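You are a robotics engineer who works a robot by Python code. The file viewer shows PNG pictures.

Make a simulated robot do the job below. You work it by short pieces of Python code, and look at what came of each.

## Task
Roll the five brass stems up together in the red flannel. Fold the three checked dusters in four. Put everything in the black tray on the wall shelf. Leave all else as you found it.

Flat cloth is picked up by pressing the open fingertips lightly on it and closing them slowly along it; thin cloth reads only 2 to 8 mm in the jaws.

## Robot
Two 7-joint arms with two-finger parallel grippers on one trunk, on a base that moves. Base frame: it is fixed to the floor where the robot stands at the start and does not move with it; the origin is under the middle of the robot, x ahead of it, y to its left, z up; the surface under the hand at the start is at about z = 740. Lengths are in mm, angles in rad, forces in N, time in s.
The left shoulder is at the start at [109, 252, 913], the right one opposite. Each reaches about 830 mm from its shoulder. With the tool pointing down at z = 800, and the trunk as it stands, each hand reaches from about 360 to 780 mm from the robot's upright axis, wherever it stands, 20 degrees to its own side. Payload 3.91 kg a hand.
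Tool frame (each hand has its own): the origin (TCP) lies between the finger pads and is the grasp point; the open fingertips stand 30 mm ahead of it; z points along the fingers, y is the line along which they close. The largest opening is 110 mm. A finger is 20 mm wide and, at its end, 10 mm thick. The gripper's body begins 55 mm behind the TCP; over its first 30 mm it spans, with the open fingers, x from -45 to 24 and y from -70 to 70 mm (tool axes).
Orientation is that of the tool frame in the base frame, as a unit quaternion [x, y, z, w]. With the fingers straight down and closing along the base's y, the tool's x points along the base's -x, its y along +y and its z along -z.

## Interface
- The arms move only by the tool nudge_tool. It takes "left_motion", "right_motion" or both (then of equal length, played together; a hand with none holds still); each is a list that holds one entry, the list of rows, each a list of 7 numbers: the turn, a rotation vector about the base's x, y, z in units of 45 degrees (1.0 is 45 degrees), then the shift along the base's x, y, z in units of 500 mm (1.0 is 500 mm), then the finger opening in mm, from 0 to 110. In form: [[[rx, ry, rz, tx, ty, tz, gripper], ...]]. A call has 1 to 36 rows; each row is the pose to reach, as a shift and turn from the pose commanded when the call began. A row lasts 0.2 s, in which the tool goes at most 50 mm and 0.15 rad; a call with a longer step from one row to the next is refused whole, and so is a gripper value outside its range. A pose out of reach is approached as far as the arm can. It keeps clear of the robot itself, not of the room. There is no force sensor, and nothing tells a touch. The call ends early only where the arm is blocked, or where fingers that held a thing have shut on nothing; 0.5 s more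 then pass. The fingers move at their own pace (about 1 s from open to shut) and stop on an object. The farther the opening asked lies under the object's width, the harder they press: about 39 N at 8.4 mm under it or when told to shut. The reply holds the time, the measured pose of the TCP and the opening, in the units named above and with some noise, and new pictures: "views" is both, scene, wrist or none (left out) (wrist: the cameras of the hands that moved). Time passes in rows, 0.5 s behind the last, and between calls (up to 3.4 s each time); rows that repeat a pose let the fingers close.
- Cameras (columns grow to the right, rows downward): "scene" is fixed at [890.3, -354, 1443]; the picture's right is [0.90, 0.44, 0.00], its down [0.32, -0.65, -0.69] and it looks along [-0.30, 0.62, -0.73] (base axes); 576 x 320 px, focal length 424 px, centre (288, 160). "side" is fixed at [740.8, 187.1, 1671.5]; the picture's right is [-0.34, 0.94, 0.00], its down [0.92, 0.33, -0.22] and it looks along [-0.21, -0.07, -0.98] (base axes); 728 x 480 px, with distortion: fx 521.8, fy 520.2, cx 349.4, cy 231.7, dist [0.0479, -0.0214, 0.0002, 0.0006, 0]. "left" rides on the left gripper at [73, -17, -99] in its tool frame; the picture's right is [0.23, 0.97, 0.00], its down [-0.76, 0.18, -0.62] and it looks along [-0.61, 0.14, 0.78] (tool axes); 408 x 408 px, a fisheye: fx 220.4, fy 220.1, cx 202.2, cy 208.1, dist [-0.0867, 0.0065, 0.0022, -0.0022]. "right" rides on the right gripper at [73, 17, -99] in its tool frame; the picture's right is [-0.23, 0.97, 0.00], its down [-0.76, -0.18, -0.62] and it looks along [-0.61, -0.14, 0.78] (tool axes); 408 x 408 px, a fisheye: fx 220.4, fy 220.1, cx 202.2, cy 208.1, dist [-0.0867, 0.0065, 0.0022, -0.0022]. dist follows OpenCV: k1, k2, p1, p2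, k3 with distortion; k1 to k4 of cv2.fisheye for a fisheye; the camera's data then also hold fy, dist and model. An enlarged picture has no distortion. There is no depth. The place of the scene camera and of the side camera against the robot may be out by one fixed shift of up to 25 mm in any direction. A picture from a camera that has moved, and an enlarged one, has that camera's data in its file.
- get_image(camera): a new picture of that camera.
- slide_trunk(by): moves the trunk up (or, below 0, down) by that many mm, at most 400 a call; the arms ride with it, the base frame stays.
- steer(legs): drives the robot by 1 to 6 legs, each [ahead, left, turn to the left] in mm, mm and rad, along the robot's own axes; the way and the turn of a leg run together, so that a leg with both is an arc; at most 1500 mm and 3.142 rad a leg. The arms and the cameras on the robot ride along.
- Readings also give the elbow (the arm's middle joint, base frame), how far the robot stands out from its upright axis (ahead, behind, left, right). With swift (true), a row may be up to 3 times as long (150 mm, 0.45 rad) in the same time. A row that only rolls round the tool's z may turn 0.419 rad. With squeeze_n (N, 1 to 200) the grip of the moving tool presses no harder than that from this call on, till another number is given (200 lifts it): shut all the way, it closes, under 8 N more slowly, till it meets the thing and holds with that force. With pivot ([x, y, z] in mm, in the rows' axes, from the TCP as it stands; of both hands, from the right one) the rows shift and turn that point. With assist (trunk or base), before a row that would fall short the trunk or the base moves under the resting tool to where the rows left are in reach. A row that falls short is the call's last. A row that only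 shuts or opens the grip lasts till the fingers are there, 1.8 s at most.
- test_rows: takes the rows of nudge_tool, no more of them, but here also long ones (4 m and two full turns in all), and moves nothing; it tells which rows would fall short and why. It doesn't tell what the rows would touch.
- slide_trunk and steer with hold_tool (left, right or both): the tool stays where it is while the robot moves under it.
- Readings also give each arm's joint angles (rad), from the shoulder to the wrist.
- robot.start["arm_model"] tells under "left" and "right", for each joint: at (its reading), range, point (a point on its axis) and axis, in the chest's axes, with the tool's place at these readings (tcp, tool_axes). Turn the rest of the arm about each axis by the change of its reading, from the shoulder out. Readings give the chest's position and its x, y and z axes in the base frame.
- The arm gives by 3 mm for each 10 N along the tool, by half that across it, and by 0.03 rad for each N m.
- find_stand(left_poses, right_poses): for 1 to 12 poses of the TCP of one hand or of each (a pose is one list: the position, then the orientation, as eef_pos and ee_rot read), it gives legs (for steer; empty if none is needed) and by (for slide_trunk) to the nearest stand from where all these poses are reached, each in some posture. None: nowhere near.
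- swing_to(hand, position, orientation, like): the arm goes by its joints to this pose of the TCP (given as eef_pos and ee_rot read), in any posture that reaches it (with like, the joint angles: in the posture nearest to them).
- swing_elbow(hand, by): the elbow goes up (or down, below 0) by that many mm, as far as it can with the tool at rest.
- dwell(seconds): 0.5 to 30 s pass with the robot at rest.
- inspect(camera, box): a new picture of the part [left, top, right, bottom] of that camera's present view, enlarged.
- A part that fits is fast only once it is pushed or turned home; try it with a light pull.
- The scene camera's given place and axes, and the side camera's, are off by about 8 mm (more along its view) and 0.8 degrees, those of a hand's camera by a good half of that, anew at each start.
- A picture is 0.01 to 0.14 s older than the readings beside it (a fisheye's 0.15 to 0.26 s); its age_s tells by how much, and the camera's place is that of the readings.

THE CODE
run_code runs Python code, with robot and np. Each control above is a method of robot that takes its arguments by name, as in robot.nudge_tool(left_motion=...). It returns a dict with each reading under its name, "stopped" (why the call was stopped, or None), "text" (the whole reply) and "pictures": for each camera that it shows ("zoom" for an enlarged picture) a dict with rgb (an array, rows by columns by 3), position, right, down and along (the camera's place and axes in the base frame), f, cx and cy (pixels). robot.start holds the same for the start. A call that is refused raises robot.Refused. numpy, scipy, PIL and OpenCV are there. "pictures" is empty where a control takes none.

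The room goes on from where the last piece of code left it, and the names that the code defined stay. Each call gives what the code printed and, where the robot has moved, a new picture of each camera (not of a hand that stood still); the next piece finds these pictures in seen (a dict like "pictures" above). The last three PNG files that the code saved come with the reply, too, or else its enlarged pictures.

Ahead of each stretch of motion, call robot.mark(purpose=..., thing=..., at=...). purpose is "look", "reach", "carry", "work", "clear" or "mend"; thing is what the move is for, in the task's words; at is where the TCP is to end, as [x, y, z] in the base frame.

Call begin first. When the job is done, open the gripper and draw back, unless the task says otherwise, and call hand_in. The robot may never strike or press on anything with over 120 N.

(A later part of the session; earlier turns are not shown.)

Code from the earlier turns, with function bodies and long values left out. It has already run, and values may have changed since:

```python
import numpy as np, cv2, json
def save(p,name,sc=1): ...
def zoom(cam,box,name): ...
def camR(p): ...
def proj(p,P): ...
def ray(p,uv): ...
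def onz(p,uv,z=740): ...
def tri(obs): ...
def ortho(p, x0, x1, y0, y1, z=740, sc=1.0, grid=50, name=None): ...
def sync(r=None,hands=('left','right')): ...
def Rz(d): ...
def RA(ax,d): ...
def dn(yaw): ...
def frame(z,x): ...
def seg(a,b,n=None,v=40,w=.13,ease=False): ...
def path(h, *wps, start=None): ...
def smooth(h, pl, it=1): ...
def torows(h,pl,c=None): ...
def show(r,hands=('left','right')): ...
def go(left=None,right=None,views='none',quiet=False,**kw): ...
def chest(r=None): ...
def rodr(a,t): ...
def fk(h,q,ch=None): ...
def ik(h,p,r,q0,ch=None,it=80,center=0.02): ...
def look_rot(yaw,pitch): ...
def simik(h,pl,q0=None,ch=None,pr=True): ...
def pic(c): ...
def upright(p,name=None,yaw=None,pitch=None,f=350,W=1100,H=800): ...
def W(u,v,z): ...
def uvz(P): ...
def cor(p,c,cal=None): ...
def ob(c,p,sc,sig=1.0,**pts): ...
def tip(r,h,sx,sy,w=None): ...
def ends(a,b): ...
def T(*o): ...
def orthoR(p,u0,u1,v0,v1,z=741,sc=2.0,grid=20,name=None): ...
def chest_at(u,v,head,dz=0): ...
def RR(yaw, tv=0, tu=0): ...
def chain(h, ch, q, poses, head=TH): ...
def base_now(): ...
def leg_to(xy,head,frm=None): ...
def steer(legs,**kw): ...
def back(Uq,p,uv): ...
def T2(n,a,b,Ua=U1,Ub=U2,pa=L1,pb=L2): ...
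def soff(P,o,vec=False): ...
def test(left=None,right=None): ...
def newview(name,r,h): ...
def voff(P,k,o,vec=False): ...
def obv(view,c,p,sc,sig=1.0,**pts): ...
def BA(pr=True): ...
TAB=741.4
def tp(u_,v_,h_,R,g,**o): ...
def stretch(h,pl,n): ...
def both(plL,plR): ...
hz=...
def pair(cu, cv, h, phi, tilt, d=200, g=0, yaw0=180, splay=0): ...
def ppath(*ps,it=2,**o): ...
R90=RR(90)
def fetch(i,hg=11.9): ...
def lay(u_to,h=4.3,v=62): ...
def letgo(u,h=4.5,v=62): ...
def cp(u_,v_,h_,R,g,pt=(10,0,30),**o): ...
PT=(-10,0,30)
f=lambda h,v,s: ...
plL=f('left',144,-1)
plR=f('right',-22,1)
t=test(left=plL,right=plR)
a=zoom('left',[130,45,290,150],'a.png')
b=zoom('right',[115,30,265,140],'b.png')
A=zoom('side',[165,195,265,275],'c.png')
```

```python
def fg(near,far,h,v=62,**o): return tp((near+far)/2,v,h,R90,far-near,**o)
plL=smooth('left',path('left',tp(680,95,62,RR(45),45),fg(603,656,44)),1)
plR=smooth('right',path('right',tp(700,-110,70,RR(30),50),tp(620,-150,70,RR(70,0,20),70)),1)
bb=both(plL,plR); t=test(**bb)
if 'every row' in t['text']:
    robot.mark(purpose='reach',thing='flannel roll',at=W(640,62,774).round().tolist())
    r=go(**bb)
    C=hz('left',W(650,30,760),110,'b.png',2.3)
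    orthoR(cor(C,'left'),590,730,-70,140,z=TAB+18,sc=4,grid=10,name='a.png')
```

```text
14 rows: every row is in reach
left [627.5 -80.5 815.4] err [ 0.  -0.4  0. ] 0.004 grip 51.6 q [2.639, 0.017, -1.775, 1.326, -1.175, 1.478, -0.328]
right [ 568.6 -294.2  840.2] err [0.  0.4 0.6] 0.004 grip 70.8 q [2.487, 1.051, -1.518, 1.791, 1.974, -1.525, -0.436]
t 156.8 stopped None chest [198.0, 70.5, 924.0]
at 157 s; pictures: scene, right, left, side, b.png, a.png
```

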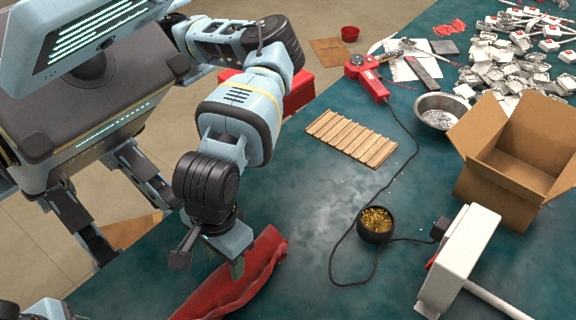

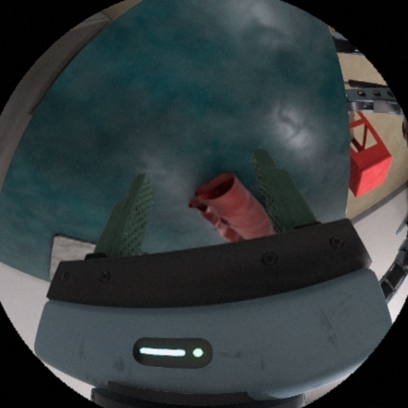

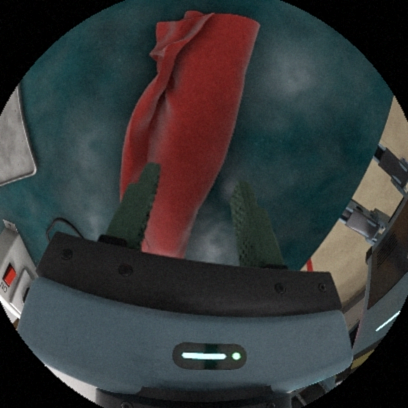

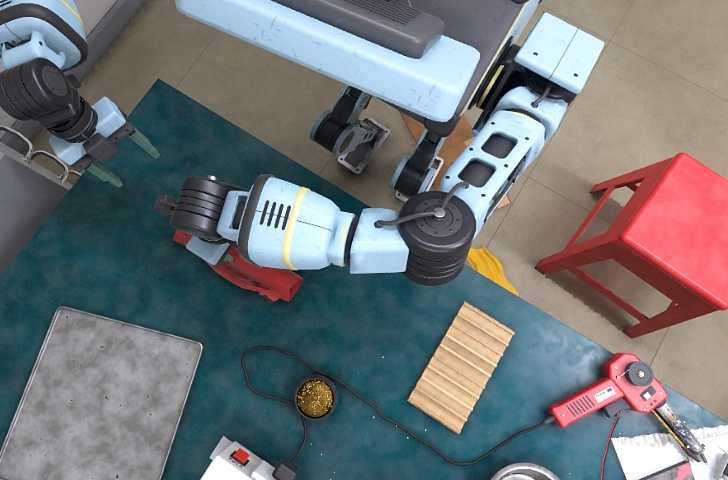

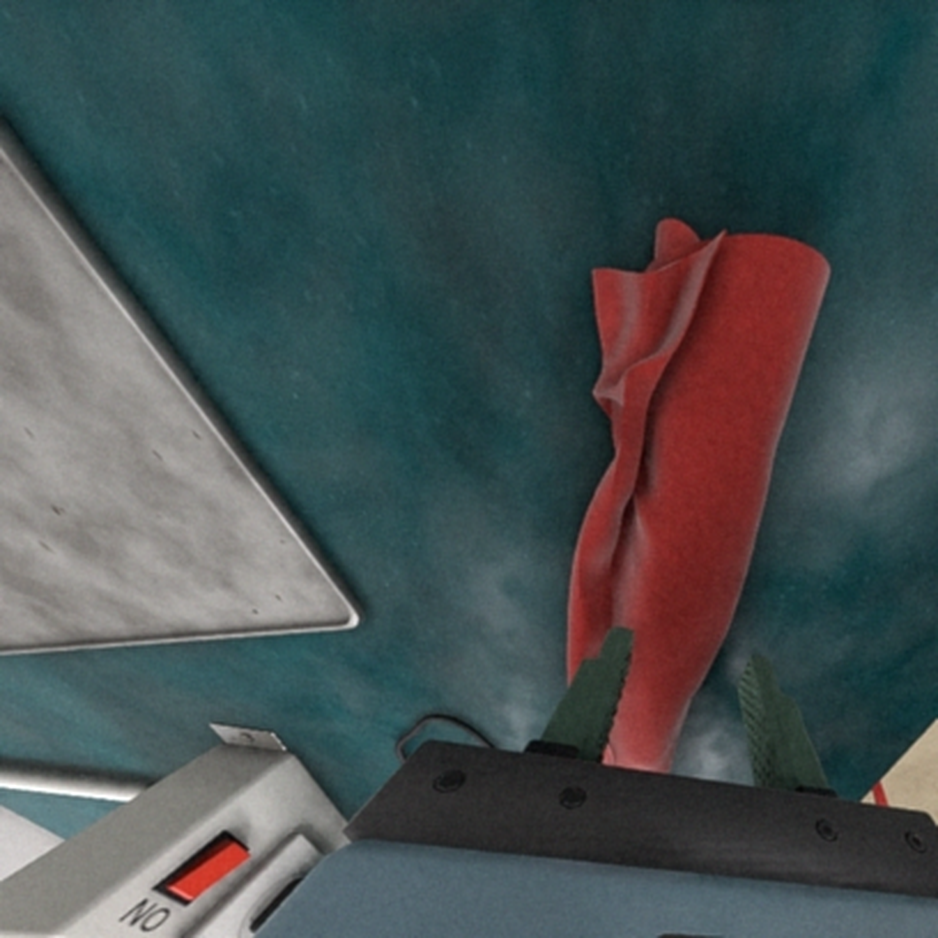

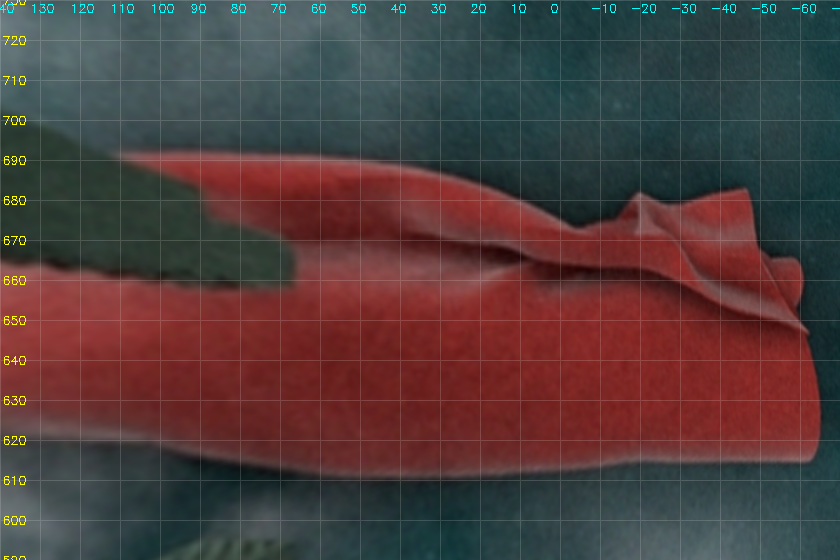

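```python
robot.mark(purpose='work',thing='flannel roll',at=W(661,62,772).round().tolist())
pl=path('left',fg(604,658,33,n=1),fg(604,665,24,n=1),fg(604,670,12,n=1),fg(604,673,2.5,n=2),fg(606,695,1.0,n=3),fg(607,716,0.8,n=3),fg(607,716,10,n=1))
r=go(left=pl)
C=hz('left',W(660,20,750),110,'b.png',2.3)
B=zoom('scene',[160,215,310,320],'c.png'); save(B,'c.png',2)
```

```text
left [658.5 -87.3 780.8] err [-0.1 -0.1 -0.6] 0.004 grip 109.5 q [2.557, -0.023, -1.805, 1.194, -1.223, 1.461, -0.417]
t 159.6 stopped None chest [197.9, 70.6, 924.0]
at 160 s; pictures: scene, left, side, b.png, c.png
```

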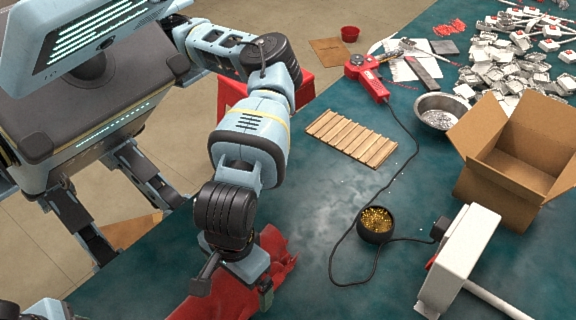

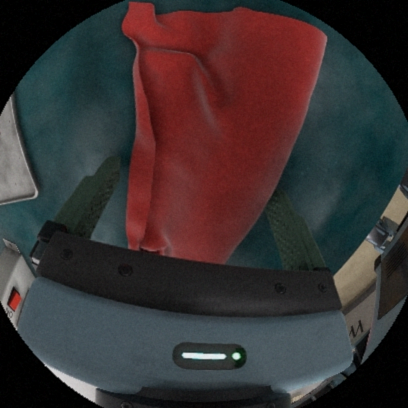

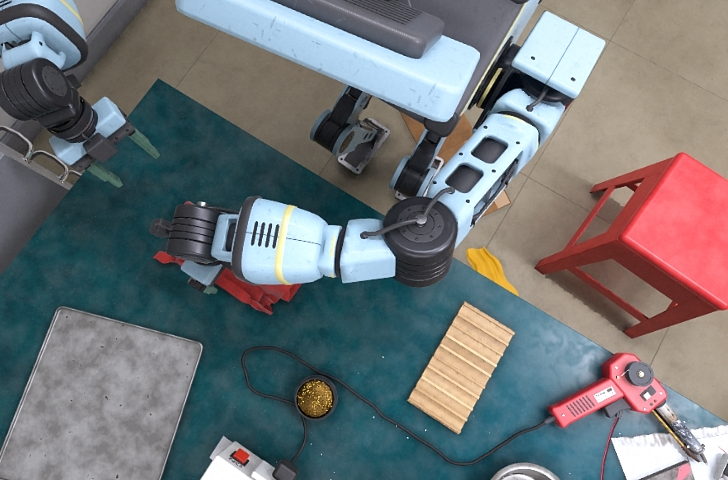

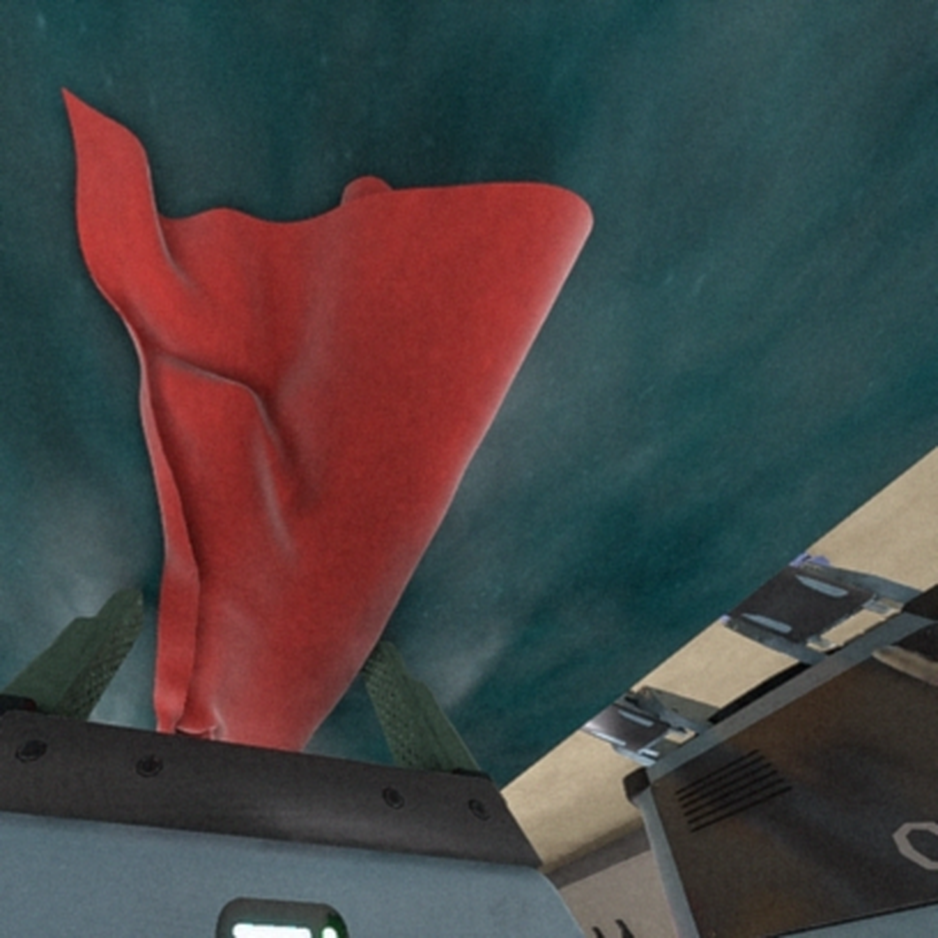

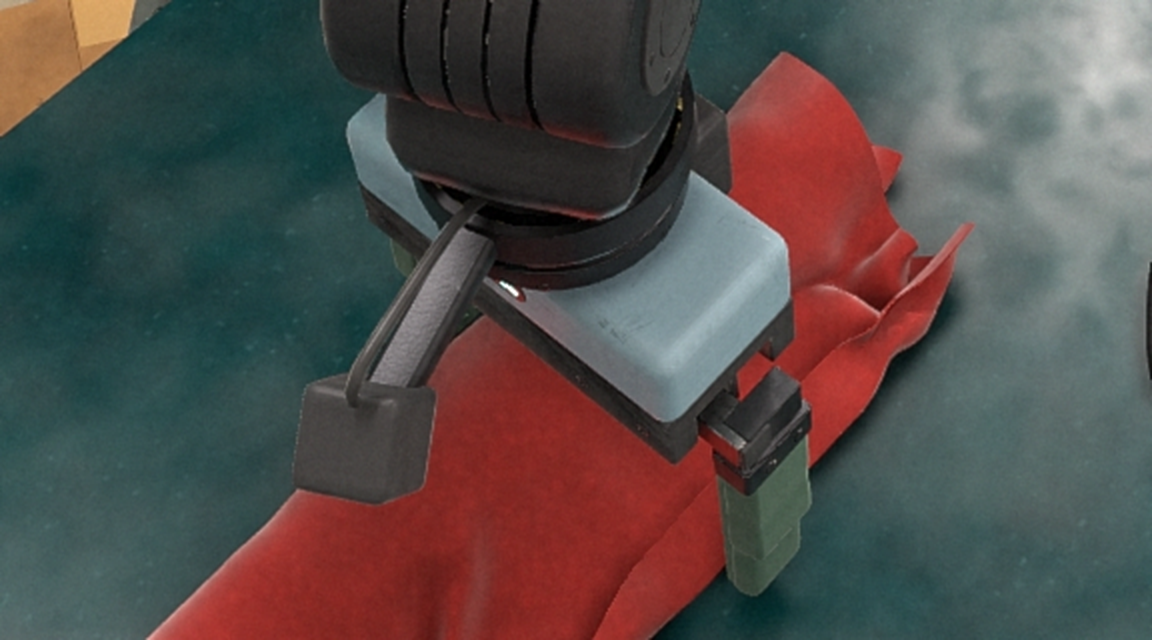

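```python
robot.mark(purpose='reach',thing='flannel roll',at=W(641.5,62,774).round().tolist())
pl=path('left',fg(606,716,24,n=1),fg(606,696,27,n=1),fg(606,677,24,n=2),fg(606,677,3,n=3),tp(641.5,62,2.6,R90,52,n=3),tp(641.5,62,2.6,R90,42,n=1))
r=go(left=pl)
C=hz('left',W(650,20,750),110,'b.png',2.3)
a=zoom('right',[160,150,290,260],'a.png'); save(a,'a.png',2)
```

```text
left [638.8 -83.1 775. ] err [-0.4 -0.3  1. ] 0.004 grip 42.0 q [2.566, 0.003, -1.817, 1.3, -1.225, 1.422, -0.347]
t 167.5 stopped None chest [197.1, 70.6, 925.5]
at 169 s; pictures: scene, left, side, b.png, a.png
```

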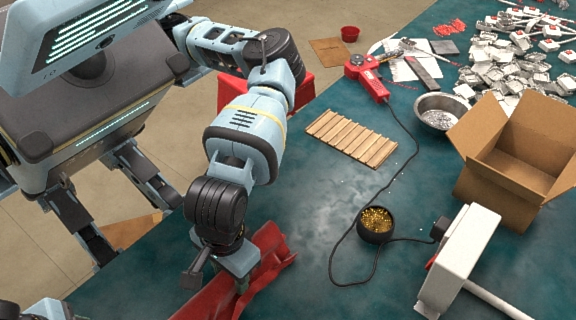

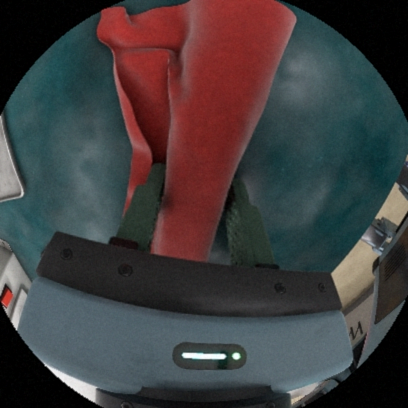

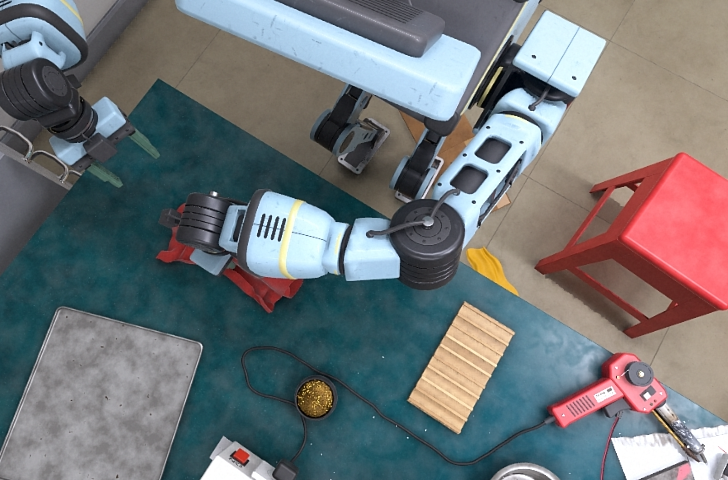

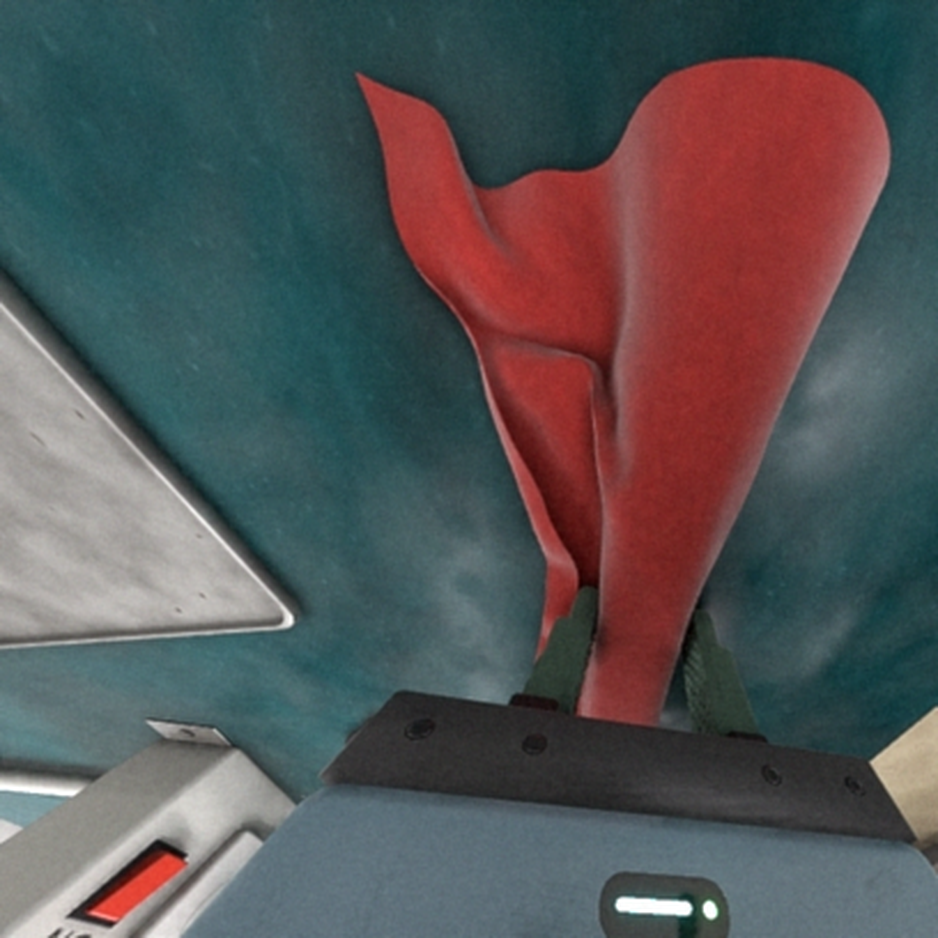

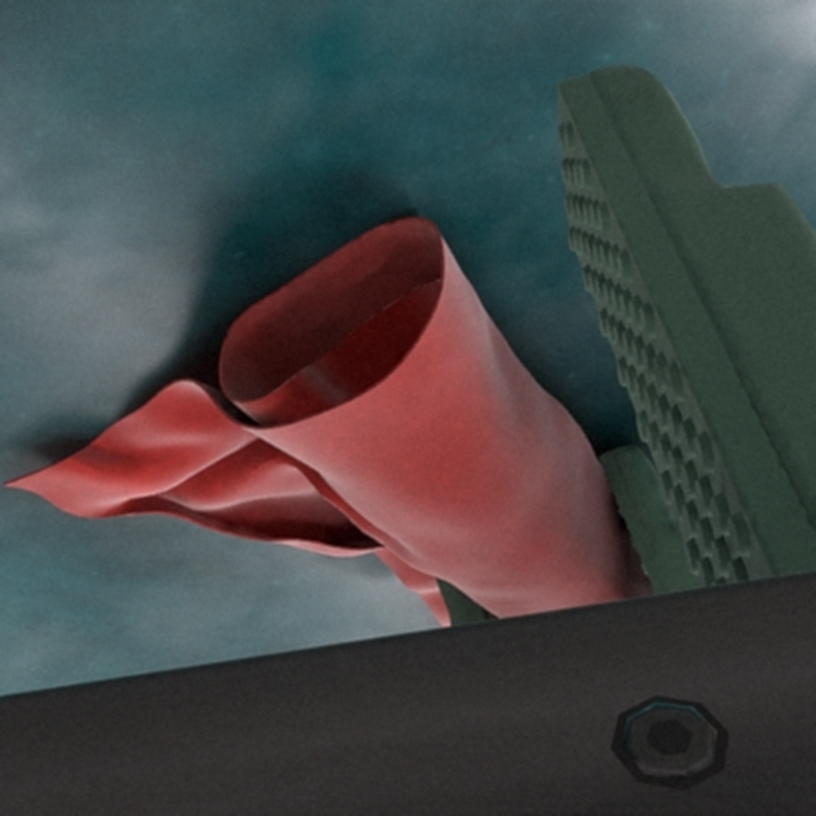

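```python
r=go(left=path('left',tp(641.5,62,3.0,R90,22,n=4),tp(641.5,62,3.0,R90,22,n=1)))
C=hz('left',W(650,20,750),110,'b.png',2)
a=zoom('right',[160,150,290,260],'a.png'); save(a,'a.png',2)
```

```text
left [638.5 -83.3 776.1] err [-0.7 -0.5  1.7] 0.007 grip 33.3 q [2.567, 0.007, -1.815, 1.306, -1.227, 1.419, -0.342]
t 170.3 stopped None chest [197.1, 70.7, 925.5]
at 170 s; pictures: scene, left, side, b.png, a.png
```

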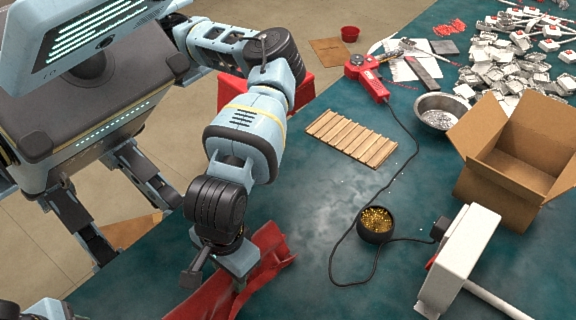

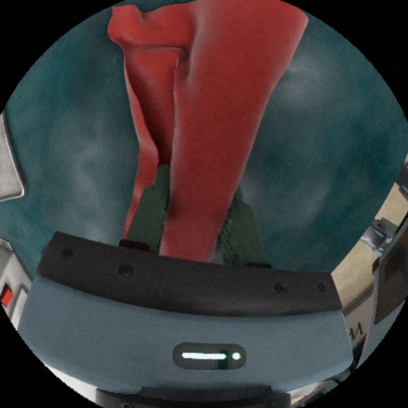

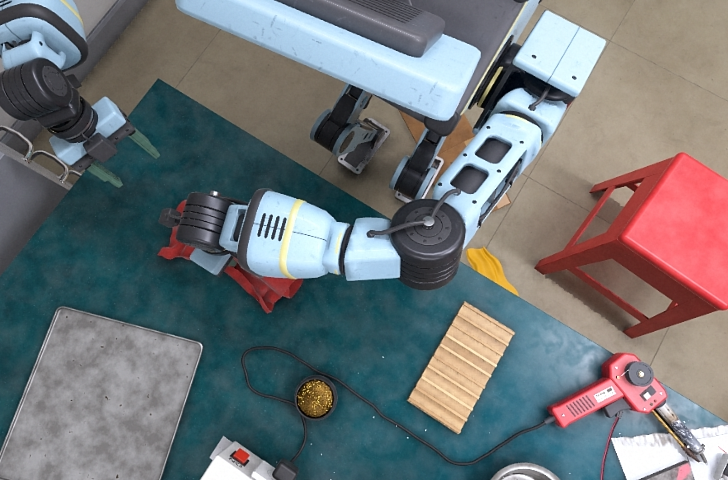

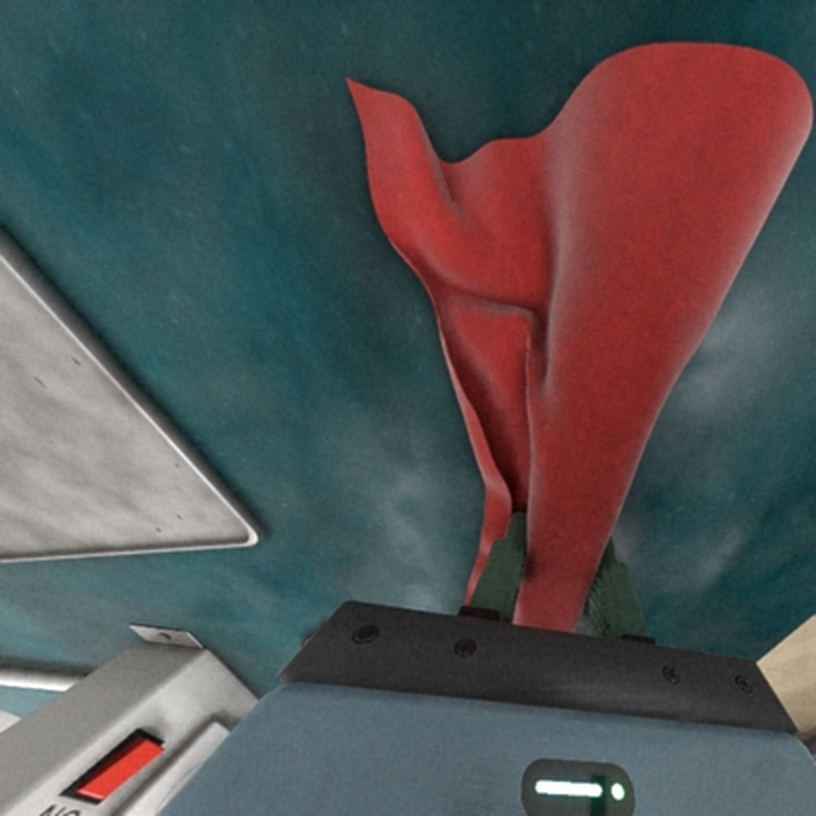

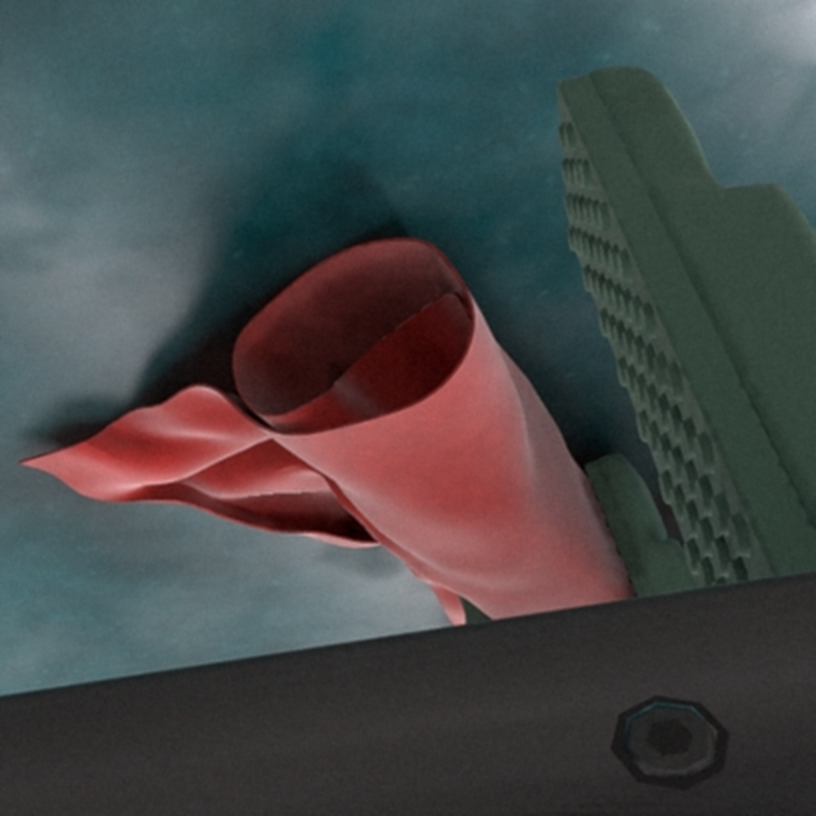

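```python
robot.mark(purpose='work',thing='flannel roll',at=W(630,70,826).round().tolist())
r=go(left=path('left',tp(641.5,62,12,R90,15,n=2),tp(636,66,55,R90,15,n=4)))
B=zoom('scene',[150,200,310,320],'c.png'); save(B,'c.png',1.7)
a=zoom('right',[150,150,290,270],'a.png'); save(a,'a.png',2)
```

```text
left [634.  -78.  826.8] err [-0.7 -0.3  0.4] 0.006 grip 27.9 q [2.639, 0.019, -1.758, 1.295, -1.176, 1.511, -0.353]
t 171.9 stopped None chest [197.5, 70.5, 925.4]
at 173 s; pictures: scene, left, side, c.png, a.png
```

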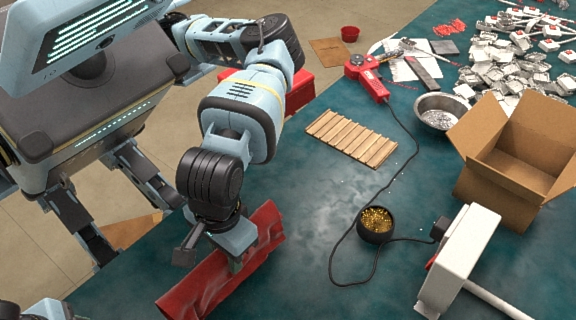

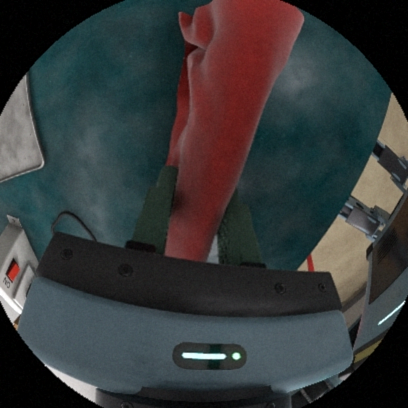

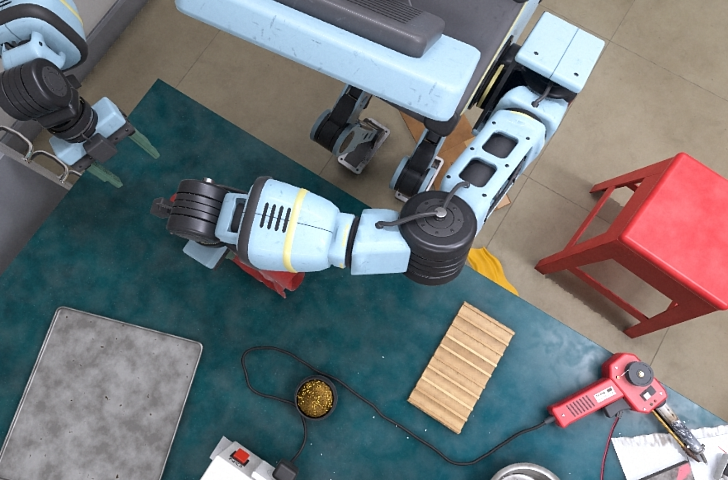

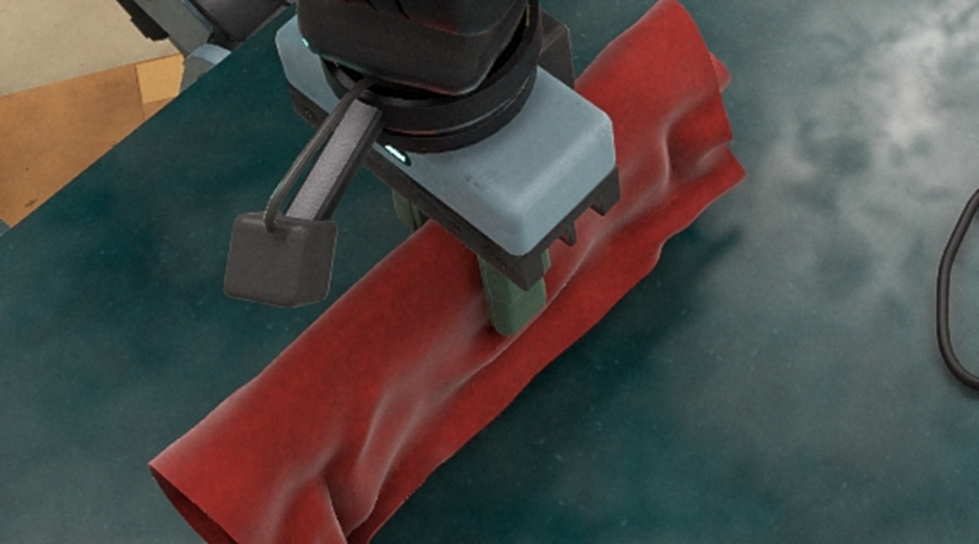

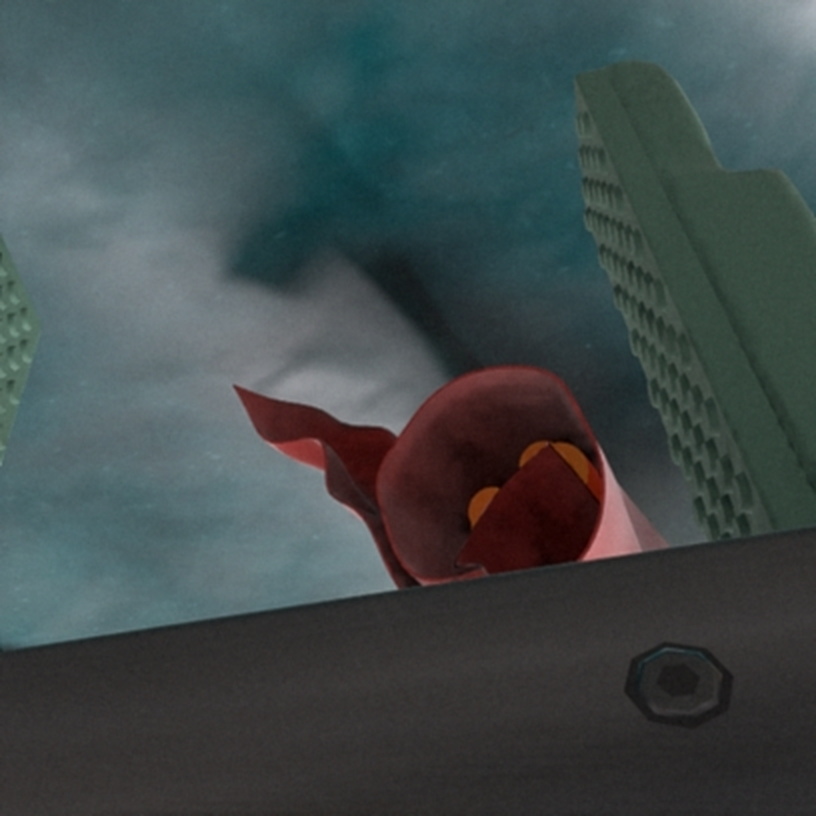

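```python
robot.mark(purpose='work',thing='flannel roll',at=W(580,275,780).round().tolist())
pl=smooth('left',path('left',tp(560,200,58,RR(90,-6),15,v=30),tp(522,270,48,RR(90,-14),15,v=25),tp(532,275,31,RR(90,-14),15,n=2),tp(556,275,19,RR(90,-12),15,n=3),tp(585,275,13,RR(90,-4),15,n=3)),1)
t=test(left=pl)
if 'every row' in t['text']:
    r=go(left=pl)
    B=zoom('scene',[225,140,345,240],'c.png'); save(B,'c.png',1.8)
    C=hz('left',W(585,220,750),110,'b.png',2)
```

```text
18 rows: every row is in reach
left [632.6 136.8 786.4] err [-1.1 -0.2  2.1] 0.008 grip 27.3 q [2.576, 0.663, -1.759, 1.883, -1.276, 1.527, -0.391]
t 176.9 stopped None chest [197.0, 70.6, 927.2]
at 178 s; pictures: scene, left, side, c.png, b.png
```

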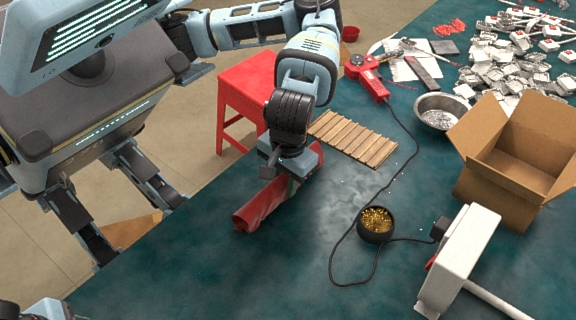

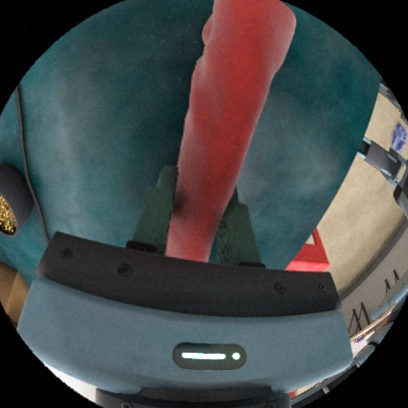

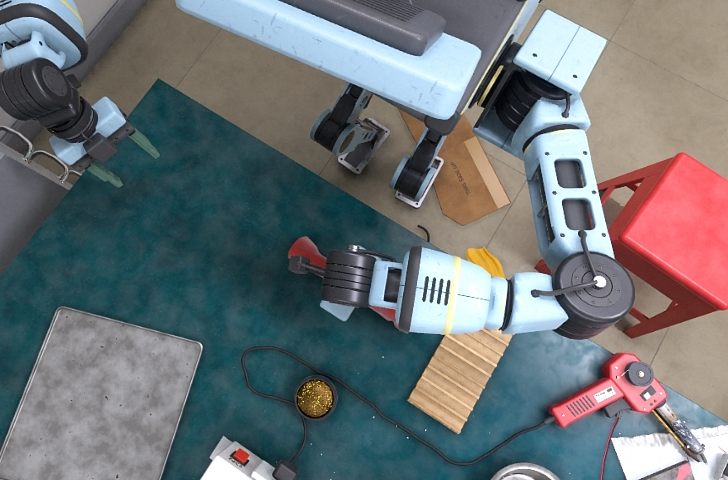

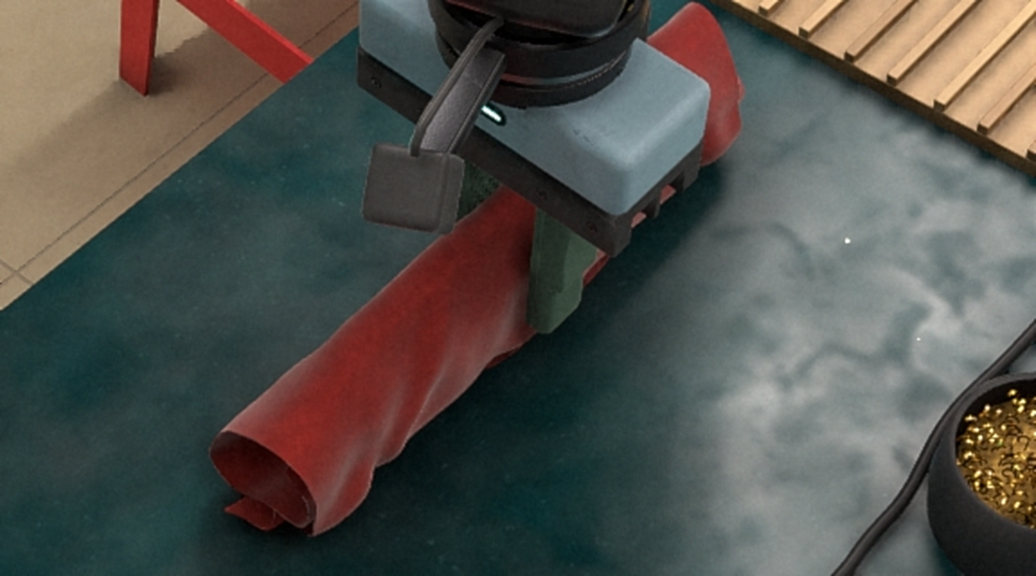

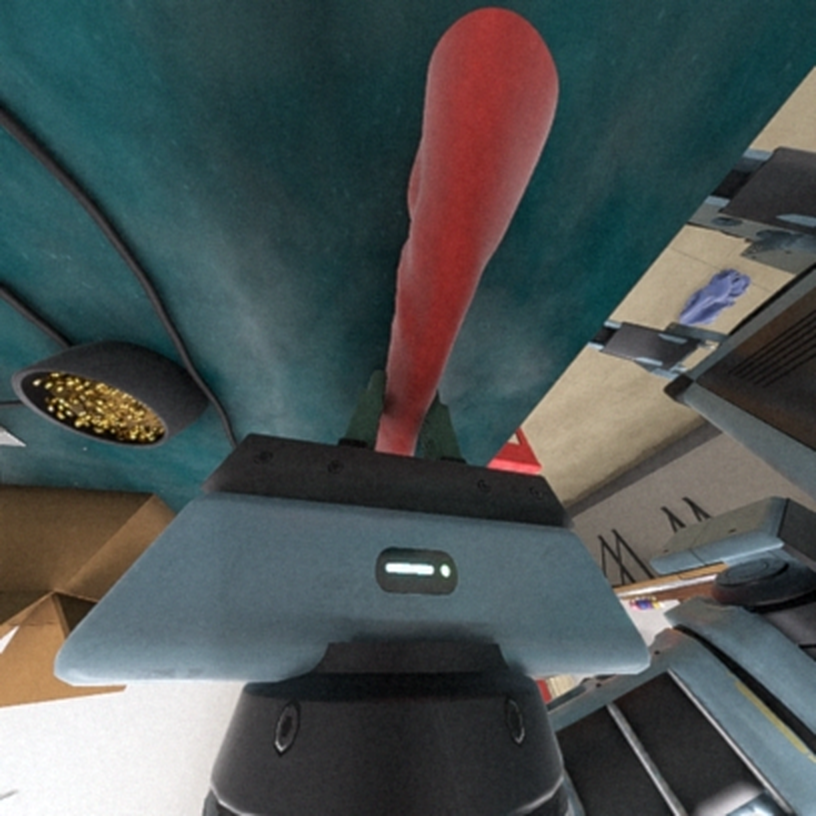

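```python
PB=(0,0,38)
robot.mark(purpose='work',thing='flannel roll',at=W(574,275,780).round().tolist())
pl=path('left',cp(582,275,5.5,RR(90,14),15,PB,n=3),cp(582,275,3,RR(90,14),31,PB,n=1),cp(581,275,0.5,RR(90,10),42,PB,n=4),cp(579,275,-1.5,RR(90,4),54,PB,n=4))
r=go(left=pl)
B=zoom('scene',[225,140,345,240],'c.png'); save(B,'c.png',1.8)
```

```text
left [623.  138.8 777.9] err [-0.2 -0.6  0.1] 0.003 grip 54.3 q [2.595, 0.705, -1.782, 2.037, -1.421, 1.442, -0.279]
t 181.2 stopped None chest [197.2, 70.8, 927.6]
at 181 s; pictures: scene, left, side, c.png
```

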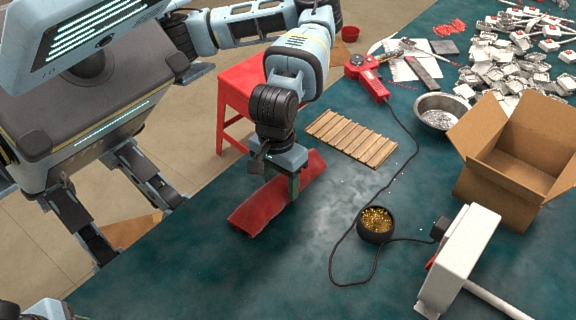

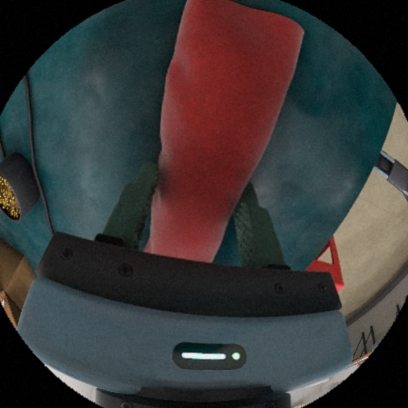

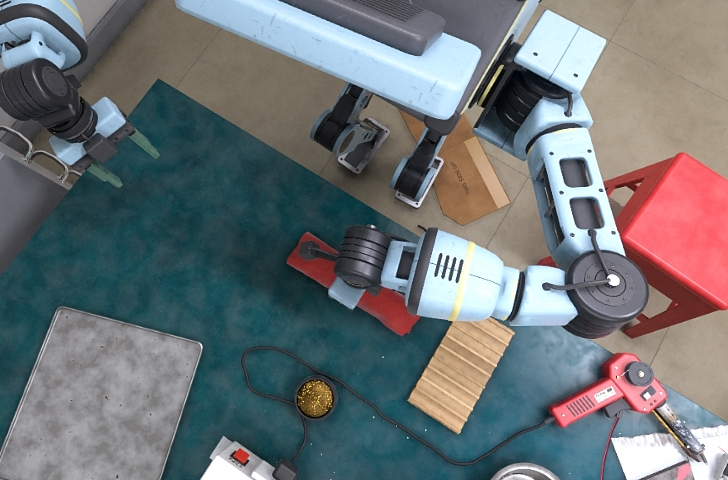

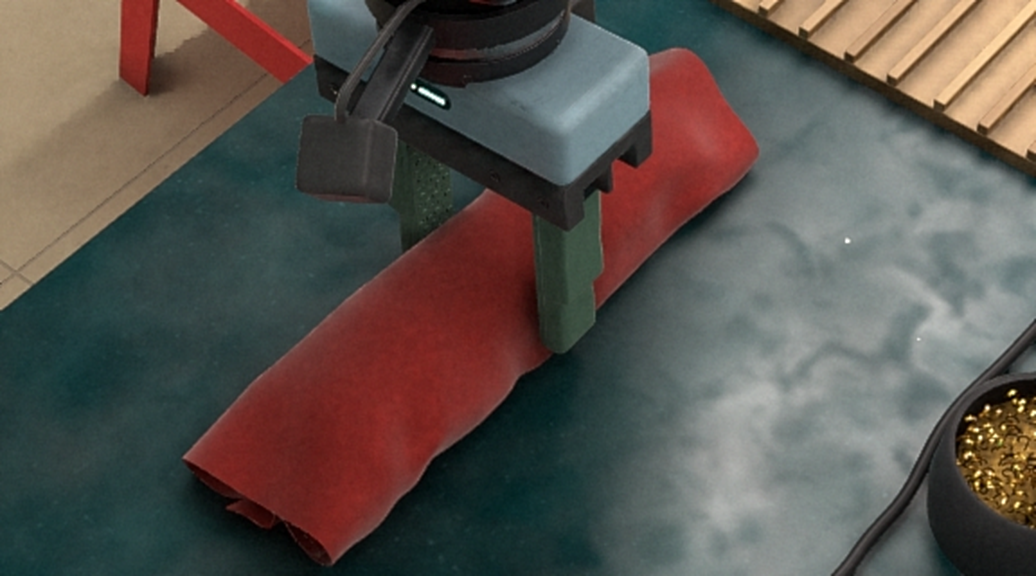

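```python
robot.mark(purpose='clear',thing='flannel roll',at=W(540,290,900).round().tolist())
pl=path('left',cp(579,275,-1.5,RR(90,4),70,PB,n=3),tp(577,275,45,RR(90,4),72,n=2),tp(540,290,130,RR(70,10),72))
r=go(left=pl)
B=zoom('scene',[220,145,335,240],'c.png'); save(B,'c.png',1.8)
B=zoom('scene',[222,205,272,240],'b.png'); save(B,'b.png',1.5)
C=hz('left',W(580,270,750),130)
orthoR(cor(C,'left'),520,640,120,420,z=TAB+15,sc=3.5,grid=10,name='a.png')
```

```text
left [585.2 162.9 900.8] err [-0.8 -0.4 -0.1] 0.007 grip 70.5 q [2.712, 0.785, -1.477, 2.128, -1.271, 1.703, -0.56]
t 183.5 stopped None chest [197.5, 70.5, 925.7]
at 183 s; pictures: scene, left, side, c.png, b.png, a.png
```

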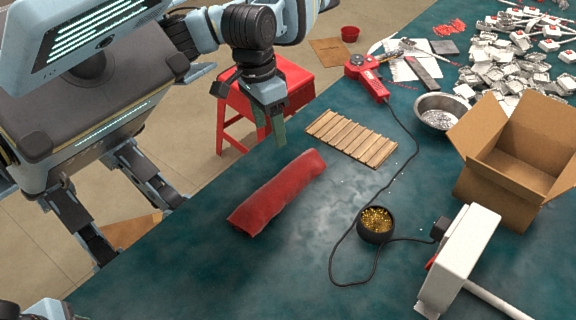

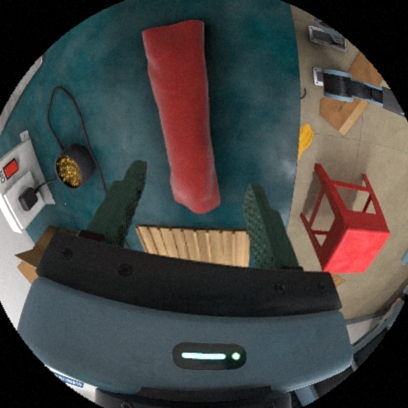

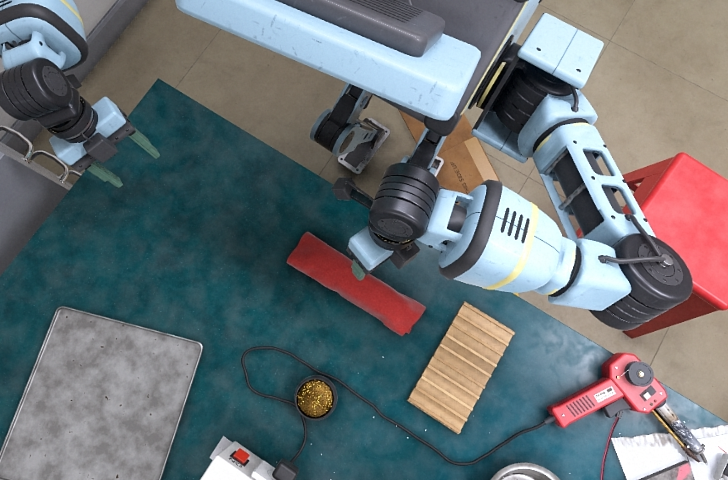

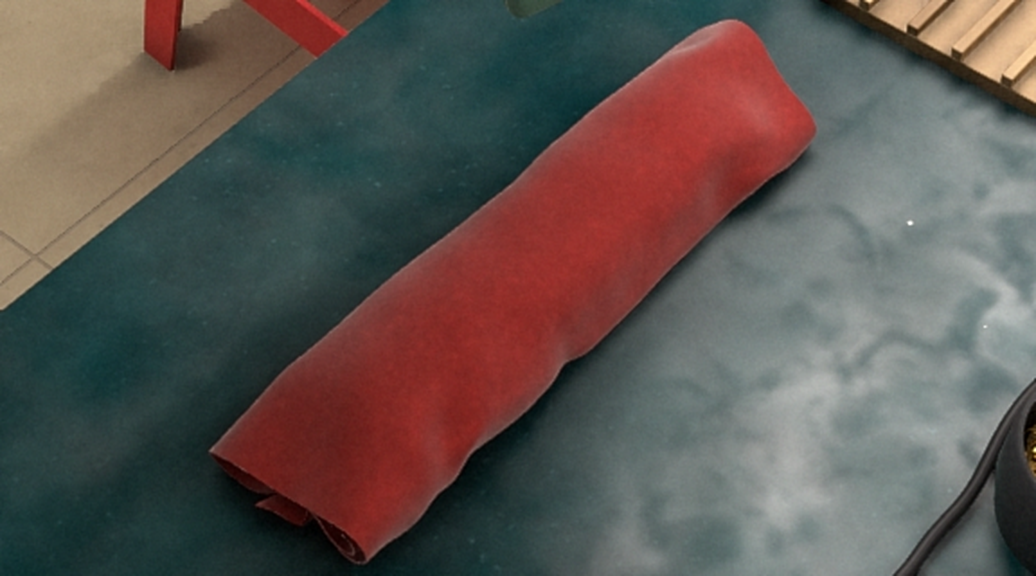

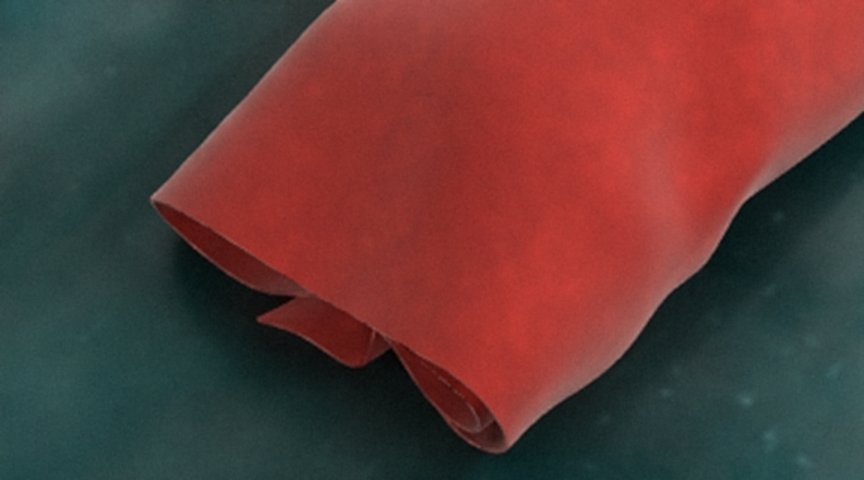

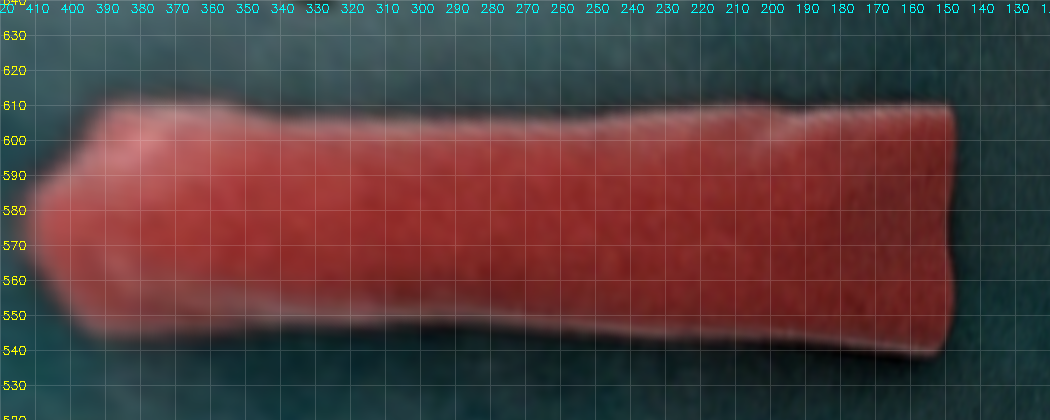

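```python
A=zoom('side',[0,60,140,280],'a.png'); save(A,'a.png',1.5); Aw=A
a=upright(cor(zoom('right',[0,0,408,200],'b.png'),'right'),'b.png',yaw=-80,pitch=-45,f=300)
```

```text
at 183 s; pictures: a.png, b.png
```

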